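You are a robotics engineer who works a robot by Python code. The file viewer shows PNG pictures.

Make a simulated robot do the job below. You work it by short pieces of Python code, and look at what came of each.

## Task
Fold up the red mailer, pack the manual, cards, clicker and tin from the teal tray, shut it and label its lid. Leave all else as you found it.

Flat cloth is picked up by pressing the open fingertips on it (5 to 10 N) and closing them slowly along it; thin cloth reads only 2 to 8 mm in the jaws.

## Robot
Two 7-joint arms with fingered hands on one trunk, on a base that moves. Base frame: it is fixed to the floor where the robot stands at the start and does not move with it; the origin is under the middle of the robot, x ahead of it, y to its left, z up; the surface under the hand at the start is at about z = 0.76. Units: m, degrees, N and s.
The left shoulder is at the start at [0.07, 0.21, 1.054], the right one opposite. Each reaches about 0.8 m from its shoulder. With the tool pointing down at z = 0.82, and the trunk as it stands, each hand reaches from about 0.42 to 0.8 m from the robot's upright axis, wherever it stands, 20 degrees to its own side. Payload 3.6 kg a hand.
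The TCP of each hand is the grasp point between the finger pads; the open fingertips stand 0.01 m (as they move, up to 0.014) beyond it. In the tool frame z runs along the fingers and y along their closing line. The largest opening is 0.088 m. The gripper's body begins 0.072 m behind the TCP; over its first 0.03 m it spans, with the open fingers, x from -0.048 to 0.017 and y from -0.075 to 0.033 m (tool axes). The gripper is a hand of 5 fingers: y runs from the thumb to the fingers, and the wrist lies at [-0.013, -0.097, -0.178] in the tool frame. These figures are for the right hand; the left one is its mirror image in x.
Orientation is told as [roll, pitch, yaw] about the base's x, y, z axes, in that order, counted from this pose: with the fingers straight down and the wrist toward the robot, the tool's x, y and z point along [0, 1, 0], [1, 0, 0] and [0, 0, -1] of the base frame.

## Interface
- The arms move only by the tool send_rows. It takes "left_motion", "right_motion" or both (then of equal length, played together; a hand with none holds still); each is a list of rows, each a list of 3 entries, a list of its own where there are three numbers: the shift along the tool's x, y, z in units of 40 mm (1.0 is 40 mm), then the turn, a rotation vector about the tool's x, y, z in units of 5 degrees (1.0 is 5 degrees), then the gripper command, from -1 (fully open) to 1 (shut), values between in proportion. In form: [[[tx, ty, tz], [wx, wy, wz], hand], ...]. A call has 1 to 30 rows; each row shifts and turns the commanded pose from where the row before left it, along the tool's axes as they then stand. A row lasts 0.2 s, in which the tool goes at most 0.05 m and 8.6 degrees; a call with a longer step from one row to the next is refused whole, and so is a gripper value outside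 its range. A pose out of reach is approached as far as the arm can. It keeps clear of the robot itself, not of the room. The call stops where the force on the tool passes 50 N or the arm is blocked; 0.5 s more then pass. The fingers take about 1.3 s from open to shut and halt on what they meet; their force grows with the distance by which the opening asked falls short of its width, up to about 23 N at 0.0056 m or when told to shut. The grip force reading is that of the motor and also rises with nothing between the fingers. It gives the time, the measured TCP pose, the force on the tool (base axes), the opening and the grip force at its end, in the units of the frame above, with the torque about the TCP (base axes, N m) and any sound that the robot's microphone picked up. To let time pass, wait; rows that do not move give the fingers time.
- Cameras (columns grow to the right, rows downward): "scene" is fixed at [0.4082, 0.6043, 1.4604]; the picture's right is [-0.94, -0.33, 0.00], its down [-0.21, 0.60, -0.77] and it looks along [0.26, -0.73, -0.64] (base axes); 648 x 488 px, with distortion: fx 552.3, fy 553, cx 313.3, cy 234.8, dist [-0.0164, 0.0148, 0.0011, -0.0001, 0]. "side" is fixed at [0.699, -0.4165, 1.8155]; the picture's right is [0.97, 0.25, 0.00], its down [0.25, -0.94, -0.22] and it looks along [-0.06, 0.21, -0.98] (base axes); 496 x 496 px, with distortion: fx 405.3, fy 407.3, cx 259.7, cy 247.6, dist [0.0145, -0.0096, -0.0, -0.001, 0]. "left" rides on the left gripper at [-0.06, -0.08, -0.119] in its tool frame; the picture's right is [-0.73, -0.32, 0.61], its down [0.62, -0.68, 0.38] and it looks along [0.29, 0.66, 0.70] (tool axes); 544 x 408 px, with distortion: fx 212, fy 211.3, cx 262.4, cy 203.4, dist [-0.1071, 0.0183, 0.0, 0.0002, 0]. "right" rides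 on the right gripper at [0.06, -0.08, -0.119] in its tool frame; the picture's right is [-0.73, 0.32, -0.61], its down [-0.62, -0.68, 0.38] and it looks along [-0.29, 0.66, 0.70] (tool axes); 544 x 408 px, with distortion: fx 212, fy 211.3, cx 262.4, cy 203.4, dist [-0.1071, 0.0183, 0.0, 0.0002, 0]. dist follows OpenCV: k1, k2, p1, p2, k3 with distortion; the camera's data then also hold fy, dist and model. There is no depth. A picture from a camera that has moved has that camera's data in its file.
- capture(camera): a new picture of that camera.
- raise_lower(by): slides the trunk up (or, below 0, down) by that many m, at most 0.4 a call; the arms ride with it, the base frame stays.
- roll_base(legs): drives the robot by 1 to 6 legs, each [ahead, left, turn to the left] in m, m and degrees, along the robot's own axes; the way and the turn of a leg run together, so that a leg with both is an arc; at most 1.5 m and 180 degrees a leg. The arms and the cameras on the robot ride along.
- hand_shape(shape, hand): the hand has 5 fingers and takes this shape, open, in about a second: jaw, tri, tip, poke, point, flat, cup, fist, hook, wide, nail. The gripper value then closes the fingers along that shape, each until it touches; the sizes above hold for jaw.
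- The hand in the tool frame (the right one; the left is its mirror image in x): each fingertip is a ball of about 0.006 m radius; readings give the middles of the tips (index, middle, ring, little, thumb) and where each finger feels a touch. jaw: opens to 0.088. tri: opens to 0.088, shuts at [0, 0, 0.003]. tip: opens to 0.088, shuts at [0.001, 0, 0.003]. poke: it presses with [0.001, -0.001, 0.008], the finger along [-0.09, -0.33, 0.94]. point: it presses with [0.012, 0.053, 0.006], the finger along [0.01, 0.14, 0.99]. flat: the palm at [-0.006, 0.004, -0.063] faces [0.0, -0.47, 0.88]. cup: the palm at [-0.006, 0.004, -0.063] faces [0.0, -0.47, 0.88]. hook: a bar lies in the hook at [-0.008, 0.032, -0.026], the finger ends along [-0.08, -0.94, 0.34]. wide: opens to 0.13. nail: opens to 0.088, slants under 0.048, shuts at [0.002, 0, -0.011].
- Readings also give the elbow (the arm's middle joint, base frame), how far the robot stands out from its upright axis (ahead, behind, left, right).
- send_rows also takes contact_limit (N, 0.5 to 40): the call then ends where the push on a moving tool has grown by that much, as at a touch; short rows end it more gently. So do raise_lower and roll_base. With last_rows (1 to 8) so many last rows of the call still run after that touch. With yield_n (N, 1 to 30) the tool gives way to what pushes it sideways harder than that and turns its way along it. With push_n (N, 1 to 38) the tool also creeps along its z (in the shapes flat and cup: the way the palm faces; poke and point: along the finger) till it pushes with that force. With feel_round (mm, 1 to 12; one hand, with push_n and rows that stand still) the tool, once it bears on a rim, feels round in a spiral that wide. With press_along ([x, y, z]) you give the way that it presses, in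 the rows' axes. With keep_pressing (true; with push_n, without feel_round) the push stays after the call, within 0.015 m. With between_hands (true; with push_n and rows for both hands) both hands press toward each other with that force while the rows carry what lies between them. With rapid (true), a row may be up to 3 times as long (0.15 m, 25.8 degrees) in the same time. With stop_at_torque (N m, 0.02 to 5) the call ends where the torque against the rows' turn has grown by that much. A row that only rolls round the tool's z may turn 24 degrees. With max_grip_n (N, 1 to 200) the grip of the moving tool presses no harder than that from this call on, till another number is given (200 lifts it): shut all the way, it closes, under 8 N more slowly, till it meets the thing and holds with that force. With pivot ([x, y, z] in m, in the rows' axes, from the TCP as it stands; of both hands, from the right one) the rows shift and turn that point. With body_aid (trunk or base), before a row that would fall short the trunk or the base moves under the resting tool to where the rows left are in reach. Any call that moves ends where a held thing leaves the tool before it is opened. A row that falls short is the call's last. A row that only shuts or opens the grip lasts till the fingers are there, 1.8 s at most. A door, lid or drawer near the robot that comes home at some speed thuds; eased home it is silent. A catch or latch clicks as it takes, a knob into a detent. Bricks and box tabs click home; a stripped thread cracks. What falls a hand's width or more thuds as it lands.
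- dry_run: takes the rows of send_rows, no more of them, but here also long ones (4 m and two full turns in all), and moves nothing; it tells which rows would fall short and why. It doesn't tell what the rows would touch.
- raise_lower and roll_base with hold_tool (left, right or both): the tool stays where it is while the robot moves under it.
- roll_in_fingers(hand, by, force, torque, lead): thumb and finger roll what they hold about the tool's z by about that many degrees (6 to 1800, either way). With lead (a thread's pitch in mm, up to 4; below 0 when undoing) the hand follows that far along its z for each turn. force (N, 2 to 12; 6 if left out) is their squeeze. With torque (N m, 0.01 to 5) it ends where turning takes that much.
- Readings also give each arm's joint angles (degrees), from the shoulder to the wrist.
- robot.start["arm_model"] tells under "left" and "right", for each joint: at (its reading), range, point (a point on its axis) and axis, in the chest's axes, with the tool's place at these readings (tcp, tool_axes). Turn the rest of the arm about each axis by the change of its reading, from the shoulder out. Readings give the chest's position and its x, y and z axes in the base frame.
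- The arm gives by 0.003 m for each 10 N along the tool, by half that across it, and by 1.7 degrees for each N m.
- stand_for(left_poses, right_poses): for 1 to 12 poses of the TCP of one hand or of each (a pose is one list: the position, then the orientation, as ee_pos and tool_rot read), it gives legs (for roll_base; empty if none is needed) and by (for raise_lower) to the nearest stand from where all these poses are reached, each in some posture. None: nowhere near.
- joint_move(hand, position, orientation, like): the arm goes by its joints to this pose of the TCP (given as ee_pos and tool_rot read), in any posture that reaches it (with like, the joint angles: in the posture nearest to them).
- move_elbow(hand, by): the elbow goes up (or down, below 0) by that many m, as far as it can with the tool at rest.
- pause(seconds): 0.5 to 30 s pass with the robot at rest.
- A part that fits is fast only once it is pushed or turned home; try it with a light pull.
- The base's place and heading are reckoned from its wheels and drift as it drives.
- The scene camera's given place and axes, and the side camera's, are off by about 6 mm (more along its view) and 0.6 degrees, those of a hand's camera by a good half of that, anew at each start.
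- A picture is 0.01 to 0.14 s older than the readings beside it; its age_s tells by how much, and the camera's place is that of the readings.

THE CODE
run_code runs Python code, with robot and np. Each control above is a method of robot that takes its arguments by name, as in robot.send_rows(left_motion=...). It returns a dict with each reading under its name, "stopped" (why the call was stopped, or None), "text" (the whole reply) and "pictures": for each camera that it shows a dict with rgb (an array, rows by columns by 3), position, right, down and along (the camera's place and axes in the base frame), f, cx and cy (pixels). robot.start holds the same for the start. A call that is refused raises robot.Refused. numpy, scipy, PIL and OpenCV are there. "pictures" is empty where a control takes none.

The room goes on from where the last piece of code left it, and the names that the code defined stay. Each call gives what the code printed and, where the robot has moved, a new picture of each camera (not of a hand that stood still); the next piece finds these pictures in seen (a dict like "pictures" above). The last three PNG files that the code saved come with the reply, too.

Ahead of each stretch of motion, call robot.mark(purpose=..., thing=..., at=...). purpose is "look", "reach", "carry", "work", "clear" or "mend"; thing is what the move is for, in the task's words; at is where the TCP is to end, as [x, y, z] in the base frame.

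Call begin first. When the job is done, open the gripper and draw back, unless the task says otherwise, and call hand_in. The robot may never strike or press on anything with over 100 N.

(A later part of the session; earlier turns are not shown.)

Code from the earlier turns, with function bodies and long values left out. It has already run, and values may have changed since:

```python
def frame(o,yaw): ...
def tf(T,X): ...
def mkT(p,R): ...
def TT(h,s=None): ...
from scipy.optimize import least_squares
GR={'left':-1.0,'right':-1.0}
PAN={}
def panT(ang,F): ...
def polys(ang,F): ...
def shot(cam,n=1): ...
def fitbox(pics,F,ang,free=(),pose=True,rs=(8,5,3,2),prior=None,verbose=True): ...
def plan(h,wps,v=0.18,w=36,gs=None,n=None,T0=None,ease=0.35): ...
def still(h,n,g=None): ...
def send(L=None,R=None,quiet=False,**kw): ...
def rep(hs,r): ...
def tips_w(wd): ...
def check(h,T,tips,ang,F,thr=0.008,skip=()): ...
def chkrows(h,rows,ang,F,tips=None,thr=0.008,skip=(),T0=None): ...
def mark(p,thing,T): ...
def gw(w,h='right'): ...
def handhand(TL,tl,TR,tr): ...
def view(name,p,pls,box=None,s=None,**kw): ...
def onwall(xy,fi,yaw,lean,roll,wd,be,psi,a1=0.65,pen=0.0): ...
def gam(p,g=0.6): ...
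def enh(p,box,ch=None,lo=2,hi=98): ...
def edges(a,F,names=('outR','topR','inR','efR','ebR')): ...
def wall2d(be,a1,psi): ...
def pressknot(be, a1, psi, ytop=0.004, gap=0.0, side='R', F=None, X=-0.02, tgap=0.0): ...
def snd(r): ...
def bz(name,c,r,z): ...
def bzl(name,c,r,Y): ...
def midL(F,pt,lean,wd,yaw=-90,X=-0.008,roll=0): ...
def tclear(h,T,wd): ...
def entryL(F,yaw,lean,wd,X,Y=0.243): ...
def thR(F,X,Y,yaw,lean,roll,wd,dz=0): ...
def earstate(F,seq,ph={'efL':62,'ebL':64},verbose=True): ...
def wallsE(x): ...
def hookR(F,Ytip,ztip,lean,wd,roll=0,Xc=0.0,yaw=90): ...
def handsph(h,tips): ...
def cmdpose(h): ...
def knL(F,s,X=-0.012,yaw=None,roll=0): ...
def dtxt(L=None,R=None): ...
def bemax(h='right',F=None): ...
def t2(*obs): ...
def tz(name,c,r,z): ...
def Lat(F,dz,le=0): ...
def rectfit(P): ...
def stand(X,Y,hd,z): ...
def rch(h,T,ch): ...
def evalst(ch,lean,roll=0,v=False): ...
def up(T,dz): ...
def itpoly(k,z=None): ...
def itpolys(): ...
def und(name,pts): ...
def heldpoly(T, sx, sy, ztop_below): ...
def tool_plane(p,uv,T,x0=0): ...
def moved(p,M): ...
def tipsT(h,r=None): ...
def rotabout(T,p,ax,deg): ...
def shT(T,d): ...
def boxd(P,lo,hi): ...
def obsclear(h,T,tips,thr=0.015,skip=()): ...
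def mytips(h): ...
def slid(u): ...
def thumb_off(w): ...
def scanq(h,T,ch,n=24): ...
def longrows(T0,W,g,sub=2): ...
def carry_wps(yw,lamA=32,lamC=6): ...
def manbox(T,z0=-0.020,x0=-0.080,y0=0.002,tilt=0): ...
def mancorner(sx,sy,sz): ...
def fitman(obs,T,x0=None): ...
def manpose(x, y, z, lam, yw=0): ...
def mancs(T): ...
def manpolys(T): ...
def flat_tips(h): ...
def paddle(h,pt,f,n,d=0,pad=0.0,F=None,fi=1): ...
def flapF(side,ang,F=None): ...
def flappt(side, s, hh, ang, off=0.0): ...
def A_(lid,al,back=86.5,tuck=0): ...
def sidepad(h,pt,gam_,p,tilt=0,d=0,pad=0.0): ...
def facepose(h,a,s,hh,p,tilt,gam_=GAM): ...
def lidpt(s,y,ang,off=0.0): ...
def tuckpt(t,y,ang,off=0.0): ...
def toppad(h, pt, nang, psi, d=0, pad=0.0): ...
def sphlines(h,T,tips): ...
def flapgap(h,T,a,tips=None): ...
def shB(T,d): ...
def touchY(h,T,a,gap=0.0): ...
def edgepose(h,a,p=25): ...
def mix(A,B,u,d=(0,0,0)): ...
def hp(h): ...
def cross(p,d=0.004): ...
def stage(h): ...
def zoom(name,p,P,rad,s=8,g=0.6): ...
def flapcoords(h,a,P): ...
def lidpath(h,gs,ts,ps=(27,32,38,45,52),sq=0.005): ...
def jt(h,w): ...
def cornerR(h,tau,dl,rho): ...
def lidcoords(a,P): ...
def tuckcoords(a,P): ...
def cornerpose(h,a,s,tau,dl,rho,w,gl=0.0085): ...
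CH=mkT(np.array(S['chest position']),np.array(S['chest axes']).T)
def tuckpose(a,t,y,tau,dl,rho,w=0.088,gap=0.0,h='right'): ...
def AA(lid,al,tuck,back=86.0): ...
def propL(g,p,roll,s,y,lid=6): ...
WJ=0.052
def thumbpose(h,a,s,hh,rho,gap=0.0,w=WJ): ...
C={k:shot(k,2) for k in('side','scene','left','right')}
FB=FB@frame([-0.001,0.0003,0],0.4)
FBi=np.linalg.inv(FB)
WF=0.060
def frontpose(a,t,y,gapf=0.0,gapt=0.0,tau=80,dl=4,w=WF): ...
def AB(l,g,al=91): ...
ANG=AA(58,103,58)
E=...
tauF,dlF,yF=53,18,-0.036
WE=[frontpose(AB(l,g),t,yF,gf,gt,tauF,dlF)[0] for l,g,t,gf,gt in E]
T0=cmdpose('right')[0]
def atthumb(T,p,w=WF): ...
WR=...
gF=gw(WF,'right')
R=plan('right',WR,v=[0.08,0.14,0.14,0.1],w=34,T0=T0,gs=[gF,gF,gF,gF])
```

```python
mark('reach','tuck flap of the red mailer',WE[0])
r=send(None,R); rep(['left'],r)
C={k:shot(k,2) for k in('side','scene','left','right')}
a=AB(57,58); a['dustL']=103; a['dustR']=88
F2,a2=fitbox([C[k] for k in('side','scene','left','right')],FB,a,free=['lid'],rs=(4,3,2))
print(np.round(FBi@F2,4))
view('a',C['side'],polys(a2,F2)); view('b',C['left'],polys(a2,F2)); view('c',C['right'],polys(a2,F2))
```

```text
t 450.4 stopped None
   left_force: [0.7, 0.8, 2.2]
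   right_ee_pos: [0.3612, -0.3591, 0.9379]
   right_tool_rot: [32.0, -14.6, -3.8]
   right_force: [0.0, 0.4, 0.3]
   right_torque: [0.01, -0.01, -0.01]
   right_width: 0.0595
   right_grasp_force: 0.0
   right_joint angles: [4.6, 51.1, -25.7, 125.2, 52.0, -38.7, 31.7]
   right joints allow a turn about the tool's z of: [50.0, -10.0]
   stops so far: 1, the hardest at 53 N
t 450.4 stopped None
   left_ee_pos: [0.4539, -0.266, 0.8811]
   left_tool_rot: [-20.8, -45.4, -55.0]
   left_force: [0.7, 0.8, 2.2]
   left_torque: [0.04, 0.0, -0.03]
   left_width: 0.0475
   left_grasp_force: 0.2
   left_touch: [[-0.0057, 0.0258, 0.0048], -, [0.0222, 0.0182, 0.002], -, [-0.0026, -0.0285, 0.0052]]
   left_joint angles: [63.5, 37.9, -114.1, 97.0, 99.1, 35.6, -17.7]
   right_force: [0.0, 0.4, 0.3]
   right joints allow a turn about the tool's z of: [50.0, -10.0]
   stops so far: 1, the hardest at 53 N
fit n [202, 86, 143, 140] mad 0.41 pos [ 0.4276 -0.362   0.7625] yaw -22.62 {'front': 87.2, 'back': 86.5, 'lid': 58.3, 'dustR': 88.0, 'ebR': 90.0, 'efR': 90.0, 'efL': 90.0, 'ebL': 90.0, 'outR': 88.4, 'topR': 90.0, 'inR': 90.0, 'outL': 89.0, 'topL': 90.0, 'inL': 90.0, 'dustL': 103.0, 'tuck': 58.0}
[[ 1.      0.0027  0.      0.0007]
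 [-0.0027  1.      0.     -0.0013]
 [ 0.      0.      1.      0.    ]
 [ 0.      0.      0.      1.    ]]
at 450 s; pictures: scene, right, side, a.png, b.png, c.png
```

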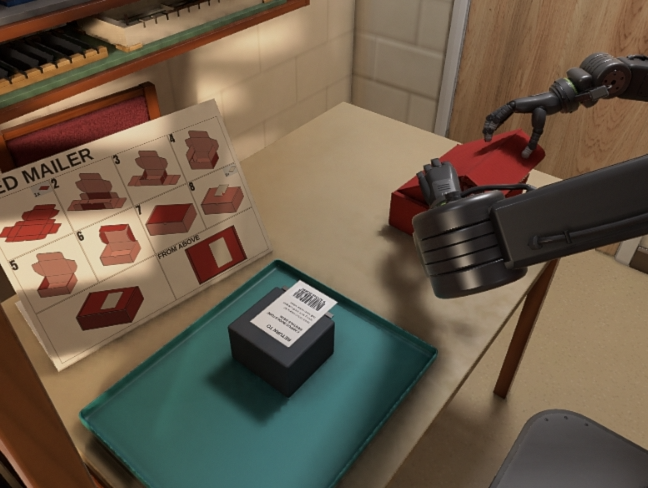

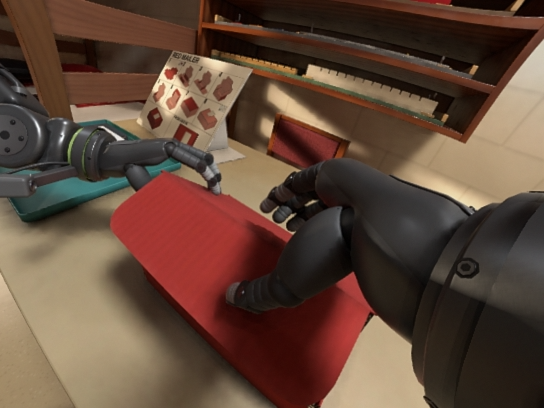

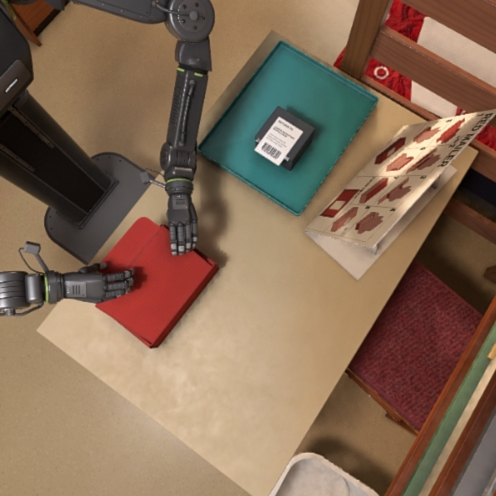

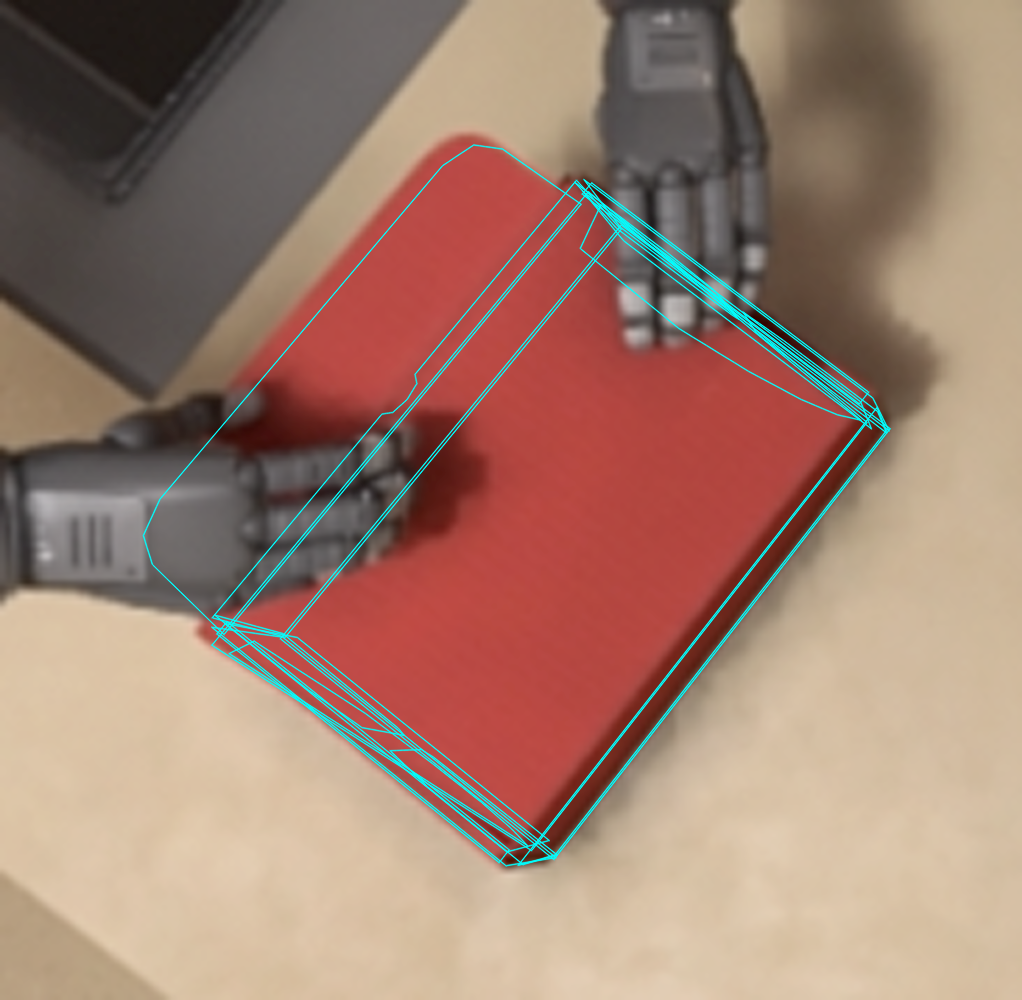

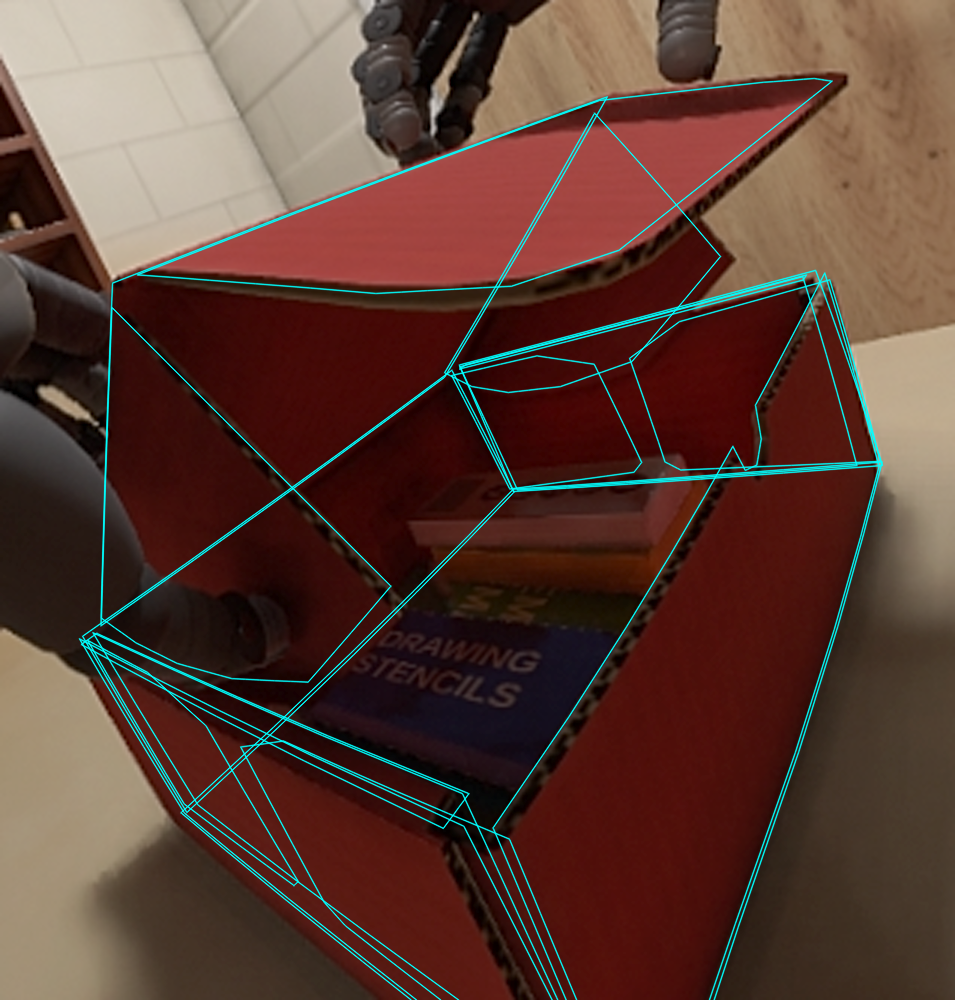

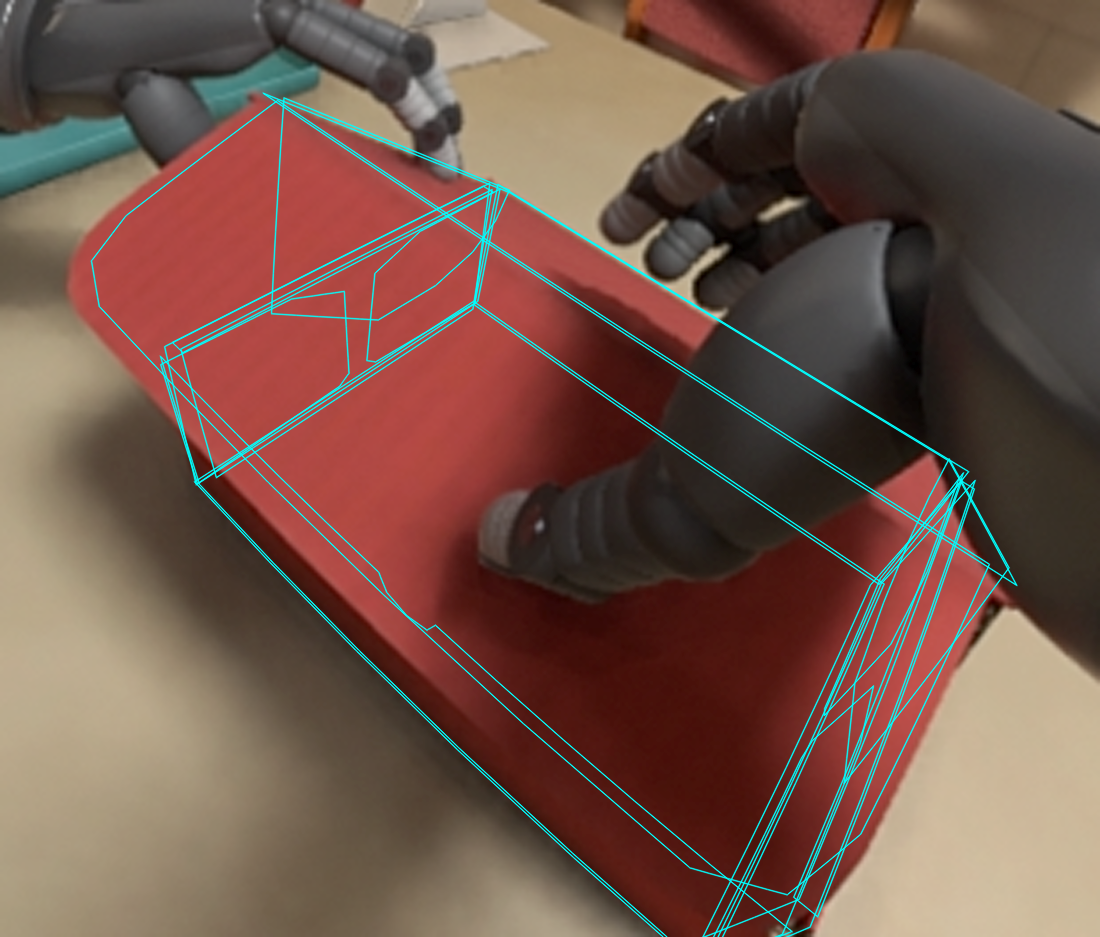

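```python
R=plan('right',WE[1:4],v=0.04,w=20); ok=dtxt(None,R); print(len(R),ok); assert ok.startswith('every')
mark('work','tuck flap of the red mailer',WE[3])
r=send(None,R); rep(['left'],r)
C={k:shot(k,2) for k in('side','scene','left','right')}
a=AB(58,100); a['dustL']=103; a['dustR']=88
F2,a2=fitbox([C[k] for k in('side','scene','left','right')],FB,a,free=['lid','tuck'],rs=(4,3,2))
print(np.round(FBi@F2,4))
view('a',C['side'],polys(a2,F2)); view('b',C['left'],polys(a2,F2)); view('c',C['right'],polys(a2,F2))
```

```text
8 every row is in reach
t 452.4 stopped None
   left_force: [0.6, -0.2, 0.7]
   right_ee_pos: [0.3791, -0.3705, 0.9051]
   right_tool_rot: [28.0, -25.5, -2.3]
   right_force: [-1.8, -1.1, 1.7]
   right_torque: [-0.02, 0.12, 0.03]
   right_width: 0.0602
   right_grasp_force: 0.1
   right_touch: [-, -, -, -, [-0.0052, -0.036, 0.0061]]
   right_joint angles: [2.0, 49.2, -29.2, 117.8, 48.3, -22.4, 21.1]
   right joints allow a turn about the tool's z of: [60.0, -10.0]
   stops so far: 1, the hardest at 53 N
t 452.4 stopped None
   left_ee_pos: [0.454, -0.2671, 0.8807]
   left_tool_rot: [-20.8, -45.2, -55.0]
   left_force: [0.6, -0.2, 0.7]
   left_torque: [0.03, -0.02, 0.01]
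   left_width: 0.0475
   left_grasp_force: 0.3
   left_touch: [[-0.0067, 0.0239, 0.0054], -, -, -, [-0.0021, -0.0302, 0.0053]]
   left_joint angles: [63.5, 37.8, -114.1, 96.8, 99.1, 35.6, -17.7]
   right_force: [-1.8, -1.1, 1.7]
   right joints allow a turn about the tool's z of: [60.0, -10.0]
   stops so far: 1, the hardest at 53 N
fit n [218, 109, 69, 86] mad 0.36 pos [ 0.4357 -0.3667  0.7625] yaw -19.05 {'front': 87.2, 'back': 86.5, 'lid': 61.4, 'dustR': 88.0, 'ebR': 90.0, 'efR': 90.0, 'efL': 90.0, 'ebL': 90.0, 'outR': 88.4, 'topR': 90.0, 'inR': 90.0, 'outL': 89.0, 'topL': 90.0, 'inL': 90.0, 'dustL': 103.0, 'tuck': 84.1}
[[ 0.9982 -0.0595  0.      0.01  ]
 [ 0.0595  0.9982  0.     -0.0025]
 [ 0.      0.      1.      0.    ]
 [ 0.      0.      0.      1.    ]]
at 452 s; pictures: scene, right, side, a.png, b.png, c.png
```

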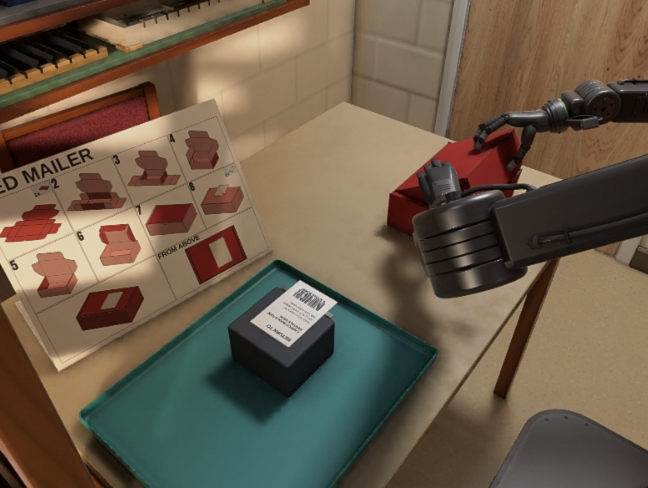

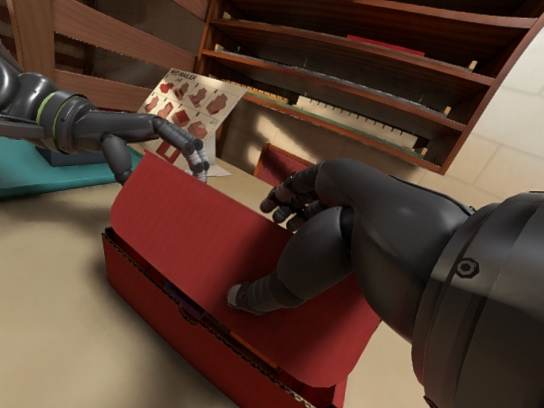

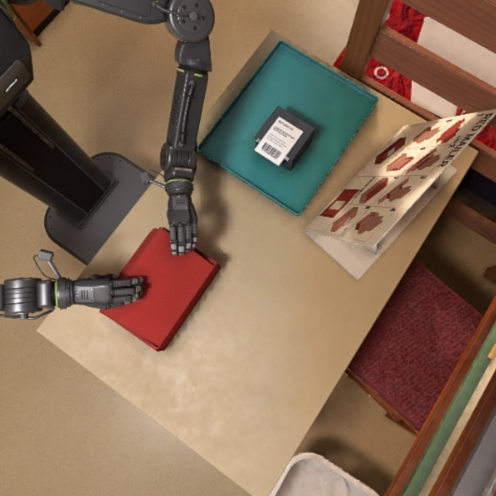

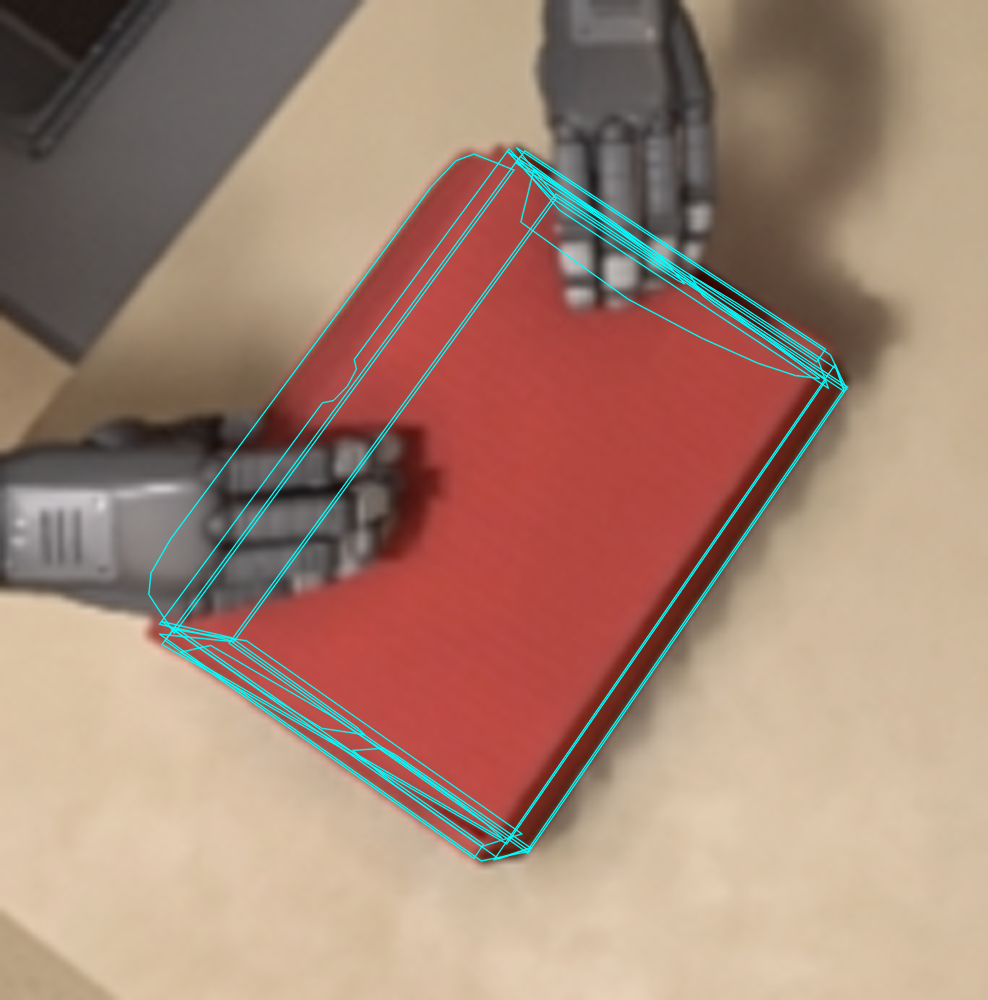

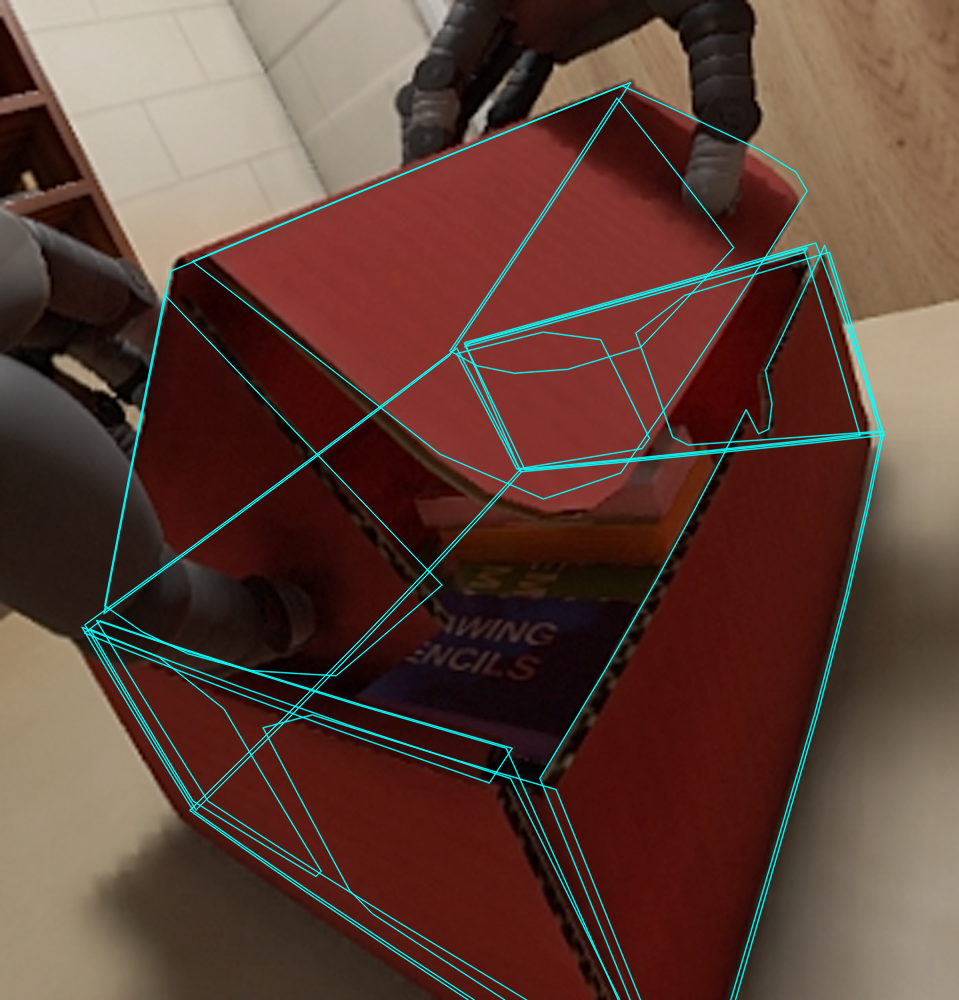

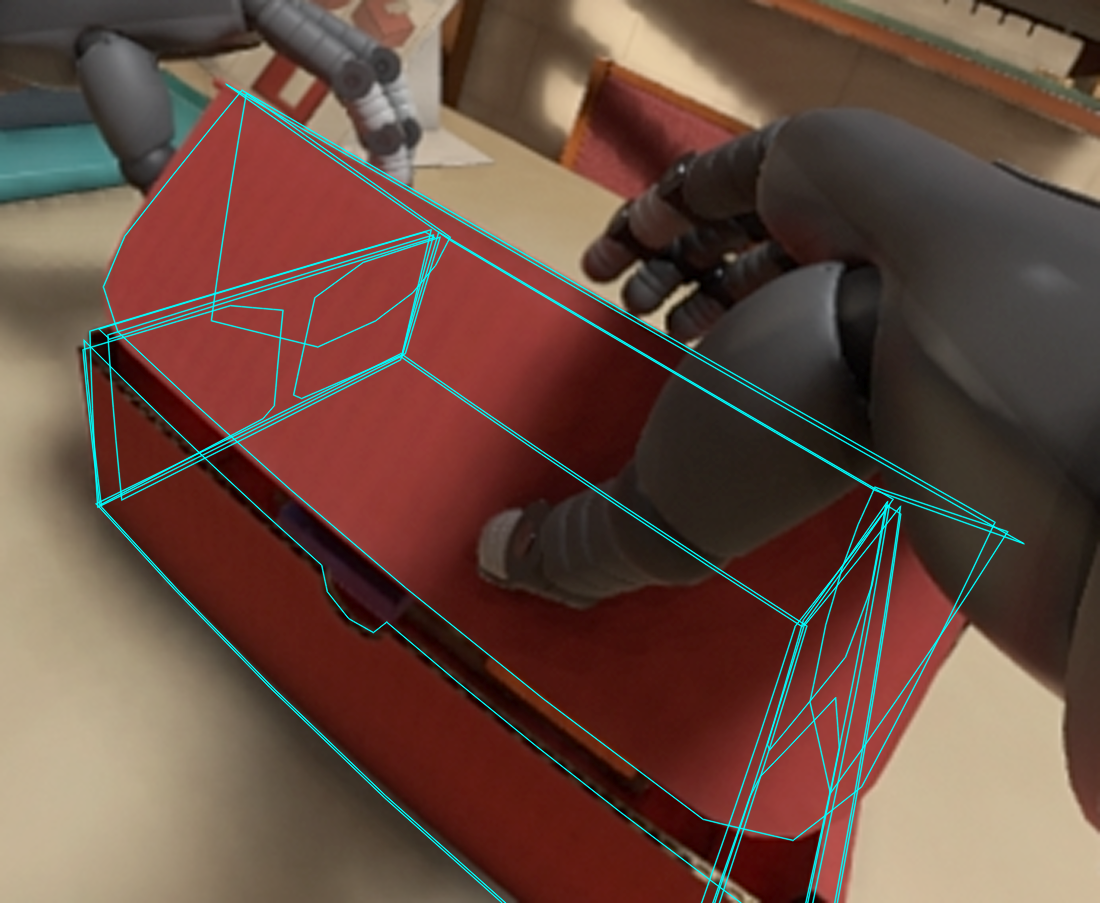

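```python
FB=F2; FBi=np.linalg.inv(FB); ANG=a2
T0=cmdpose('right')[0]; P=hp('right')
print('thumb',np.round(tuckcoords(ANG,P[4:]),4),'fing',np.round(lidcoords(ANG,P[:4]),4).tolist()); print(np.round(FBi@T0,3))
print('left',np.round(lidcoords(ANG,hp('left')[:3]),4).tolist(),np.round(flapcoords('left',ANG,hp('left')[4:]),3))
dlF=21; yF=-0.028
def front2(a,t,s,gapf,gapt=0.0,y=None,tau=tauF,dl=None):
    y=yF if y is None else y; dl=dlF if dl is None else dl
    def mkp(x):
        R=cornerR('right',tau,dl,x[0]); return mkT(tf(FB,tuckpt(t,y,a,0.0085+gapt))-R@jt('right',x[1]/1000)[4],R)
    def res(x):
        l=lidcoords(a,tf(mkp(x),jt('right',x[1]/1000))[:3]); return [1000*(l[:,2].min()-0.0085-gapf),1000*(l[1,0]-s)]
    so=least_squares(res,[25.,55.]); return mkp(so.x),so.x[0],so.x[1]/1000
for l,g,t,s,gf in((61.4,84,0.053,0.130,0.006),(62.5,85,0.053,0.131,-0.002),(63,94,0.053,0.133,-0.003),(63.5,104,0.053,0.135,-0.003),(69,104,0.048,0.135,-0.003),(76,98,0.036,0.130,-0.003)):
    a=AB(l,g); T,rho,w=front2(a,t,s,gf)
    print(l,g,'rho %.1f w %.4f'%(rho,w),np.round((FBi@T)[:3,3],3),'tip',np.round(tuckpt(0.074,0,a,0.0027)[[0,2]],4),np.round(lidcoords(a,tf(T,jt('right',w))[:3]),3).tolist(),check('right',T,tips_w(w),a,FB,thr=0.010))
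```

```text
thumb [[ 0.0506 -0.031   0.0056]] fing [[0.1358, -0.0069, 0.0112], [0.1272, -0.0178, 0.0095], [0.1206, -0.0303, 0.0091], [0.12, -0.0463, 0.0151]]
[[-0.448  0.864  0.229 -0.052]
 [ 0.787  0.26   0.559 -0.022]
 [ 0.424  0.431 -0.797  0.142]
 [ 0.     0.     0.     1.   ]]
left [[0.107, 0.0828, 0.0047], [0.0958, 0.092, 0.0073], [0.0874, 0.1038, 0.0059]] [[0.109 0.049 0.013]]
61.4 84 rho 29.9 w 0.0686 [-0.055 -0.014  0.145] tip [-0.0954  0.1047] [[0.14, 0.005, 0.015], [0.13, -0.005, 0.014], [0.122, -0.017, 0.016]] {'lid': ('middle', 6), 'tuck': ('thumb', 0)}
62.5 85 rho 29.2 w 0.0604 [-0.058 -0.016  0.139] tip [-0.0949  0.1004] [[0.141, 0.002, 0.007], [0.131, -0.008, 0.006], [0.123, -0.02, 0.008]] {'lid': ('middle', -2), 'tuck': ('thumb', 0)}
63 94 rho 37.9 w 0.0556 [-0.057 -0.017  0.135] tip [-0.0853  0.0926] [[0.143, 0.0, 0.006], [0.133, -0.01, 0.006], [0.126, -0.022, 0.008]] {'lid': ('index', -3), 'tuck': ('thumb', 0)}
63.5 104 rho 48.4 w 0.0524 [-0.054 -0.017  0.132] tip [-0.0735  0.0862] [[0.145, -0.001, 0.006], [0.135, -0.011, 0.008], [0.128, -0.023, 0.011]] {'lid': ('index', -3), 'tuck': ('thumb', 0)}
69 104 rho 51.6 w 0.0474 [-0.058 -0.018  0.121] tip [-0.0736  0.0708] [[0.145, -0.003, 0.005], [0.135, -0.013, 0.008], [0.128, -0.025, 0.011]] {'lid': ('index', -3), 'tuck': ('thumb', 0)}
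76 98 rho 41.6 w 0.0403 [-0.061 -0.02   0.109] tip [-0.0793  0.0524] [[0.14, -0.005, 0.006], [0.13, -0.015, 0.005], [0.122, -0.027, 0.006]] {'front': ('thumb', 8), 'lid': ('middle', -3), 'tuck': ('thumb', 0)}
at 452 s; pictures: scene, side
```

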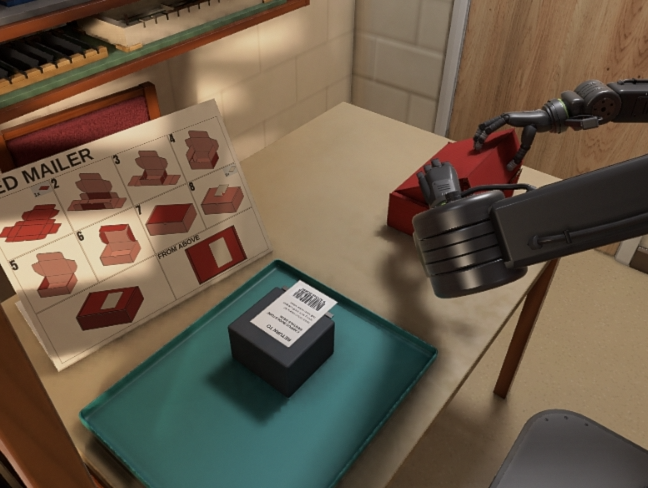

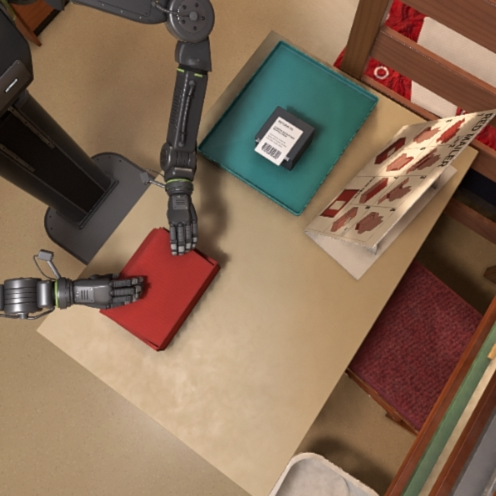

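```python
dlF=15; yF=-0.031
EE=((63,87,0.051,0.127,-0.003),(63.3,95,0.052,0.128,-0.003),(63.8,105,0.052,0.129,-0.003),(69.5,105,0.048,0.128,-0.003),(76,99,0.037,0.125,-0.003))
WE=[];GE=[]
for l,g,t,s,gf in EE:
    a=AB(l,g); T,rho,w=front2(a,t,s,gf); WE.append(T); GE.append(gw(w,'right'))
    print(l,g,'rho %.1f w %.4f'%(rho,w),np.round((FBi@T)[:3,3],3),np.round(lidcoords(a,tf(T,jt('right',w))[:3]),3).tolist(),check('right',T,tips_w(w),a,FB,thr=0.010))
print(dtxt(None,plan('right',WE,gs=GE,T0=T0,n=20)))
R=plan('right',WE[:3],v=0.012,w=9,gs=GE[:3],T0=T0); print(len(R),[round(x[2],3) for x in R],GR)
T0L=cmdpose('left')[0]; TLout=shB(T0L,[-0.012,0.05,0.025])
Lm=plan('left',[shB(T0L,[-0.003,0.02,0.009]),TLout],v=0.05,T0=T0L,n=len(R)-3)
L=still('left',3)+Lm
print(dtxt(L,R)); chkrows('left',L,AB(63,95),FB,thr=0.006,T0=T0L)
```

```text
63 87 rho 27.3 w 0.0580 [-0.055 -0.023  0.137] [[0.136, -0.009, 0.008], [0.127, -0.019, 0.006], [0.12, -0.032, 0.006]] {'lid': ('ring', -3), 'tuck': ('thumb', 0)}
63.3 95 rho 34.2 w 0.0544 [-0.054 -0.023  0.133] [[0.138, -0.01, 0.006], [0.128, -0.02, 0.006], [0.121, -0.032, 0.006]] {'lid': ('middle', -3), 'tuck': ('thumb', 0)}
63.8 105 rho 43.2 w 0.0499 [-0.051 -0.024  0.13 ] [[0.138, -0.011, 0.006], [0.129, -0.021, 0.006], [0.122, -0.034, 0.008]] {'lid': ('index', -3), 'tuck': ('thumb', 0)}
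69.5 105 rho 45.7 w 0.0465 [-0.055 -0.024  0.118] [[0.137, -0.012, 0.005], [0.128, -0.022, 0.006], [0.121, -0.035, 0.007]] {'lid': ('index', -3), 'tuck': ('thumb', 0)}
76 99 rho 38.8 w 0.0433 [-0.058 -0.025  0.108] [[0.134, -0.013, 0.008], [0.125, -0.023, 0.006], [0.118, -0.035, 0.006]] {'front': ('thumb', 7), 'lid': ('ring', -3), 'tuck': ('thumb', 0)}
every row is in reach
14 [-0.359, -0.346, -0.329, -0.312, -0.292, -0.272, -0.253, -0.233, -0.213, -0.193, -0.174, -0.154, -0.138, -0.133] {'left': -0.18181818181818188, 'right': -0.36363636363636376}
every row is in reach
  chk left 0 {'lid': ('index', 4), 'dustL': ('thumb', -7)}
  chk left 1 {'lid': ('index', 4), 'dustL': ('thumb', -7)}
  chk left 2 {'lid': ('index', 4), 'dustL': ('thumb', -7)}
  chk left 3 {'lid': ('index', 4), 'dustL': ('thumb', -6)}
  chk left 4 {'lid': ('index', 5), 'dustL': ('thumb', -2)}
  chk left 5 {'dustL': ('thumb', 4)}
at 452 s; pictures: scene, side
```

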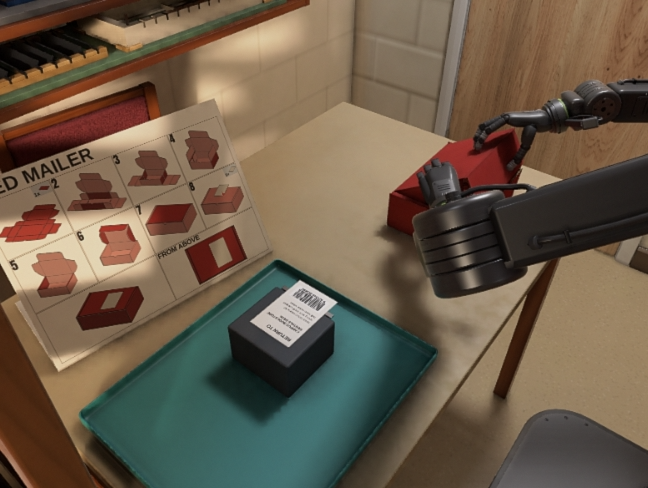

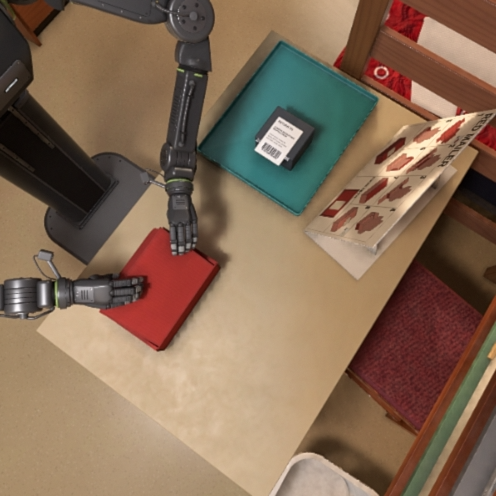

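```python
lev=np.array([gw(w,'right') for w in(0.060,0.0566,0.0533,0.0499)])
R=plan('right',WE[:3],v=0.014,w=11,gs=GE[:3],T0=T0)
for x in R: x[2]=float(lev[np.argmin(abs(lev-x[2]))])
L=still('left',3)+plan('left',[shB(T0L,[-0.003,0.02,0.009]),TLout],v=0.05,T0=T0L,n=len(R)-3)
ok=dtxt(L,R); print(len(R),ok); assert ok.startswith('every')
mark('work','tuck flap of the red mailer',WE[2])
r=send(L,R)
C={k:shot(k,2) for k in('side','scene','left','right')}
a=AB(63,103,88)
F2,a2=fitbox([C[k] for k in('side','scene','left','right')],FB,a,free=['lid','tuck'],rs=(4,3,2))
print(np.round(FBi@F2,4))
view('a',C['side'],polys(a2,F2)); view('b',C['left'],polys(a2,F2)); view('c',C['right'],polys(a2,F2))
```

```text
12 every row is in reach
t 455.4 stopped None
   left_ee_pos: [0.4593, -0.2163, 0.9061]
   left_tool_rot: [-20.8, -45.2, -55.0]
   left_force: [0.5, -0.5, -0.7]
   left_torque: [0.01, -0.02, 0.0]
   left_width: 0.0513
   left_grasp_force: 0.0
   left_joint angles: [67.0, 47.9, -116.0, 104.8, 94.4, 34.4, -14.0]
   right_ee_pos: [0.379, -0.3714, 0.8916]
   right_tool_rot: [23.6, -41.6, 0.6]
   right_force: [-0.9, 1.6, 0.7]
   right_torque: [0.02, 0.08, 0.0]
   right_width: 0.05
   right_grasp_force: 0.1
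   right_touch: [[0.0048, 0.0258, 0.0049], [-0.0092, 0.0269, 0.0057], -, -, [-0.0003, -0.0323, 0.0084]]
   right_joint angles: [-0.3, 50.1, -35.5, 111.7, 46.3, 1.9, 10.5]
   left joints allow a turn about the tool's z of: [260.0, -60.0]
   right joints allow a turn about the tool's z of: [50.0, -260.0]
   stops so far: 1, the hardest at 53 N
fit n [228, 87, 149, 92] mad 0.35 pos [ 0.4449 -0.3688  0.7625] yaw -17.40 {'front': 87.2, 'back': 86.5, 'lid': 65.8, 'dustR': 88.0, 'ebR': 90.0, 'efR': 90.0, 'efL': 90.0, 'ebL': 90.0, 'outR': 88.4, 'topR': 90.0, 'inR': 90.0, 'outL': 89.0, 'topL': 90.0, 'inL': 90.0, 'dustL': 88.0, 'tuck': 89.7}
[[ 0.9996 -0.0288  0.      0.0094]
 [ 0.0288  0.9996  0.      0.001 ]
 [ 0.      0.      1.      0.    ]
 [ 0.      0.      0.      1.    ]]
at 455 s; pictures: scene, right, left, side, a.png, b.png, c.png
```

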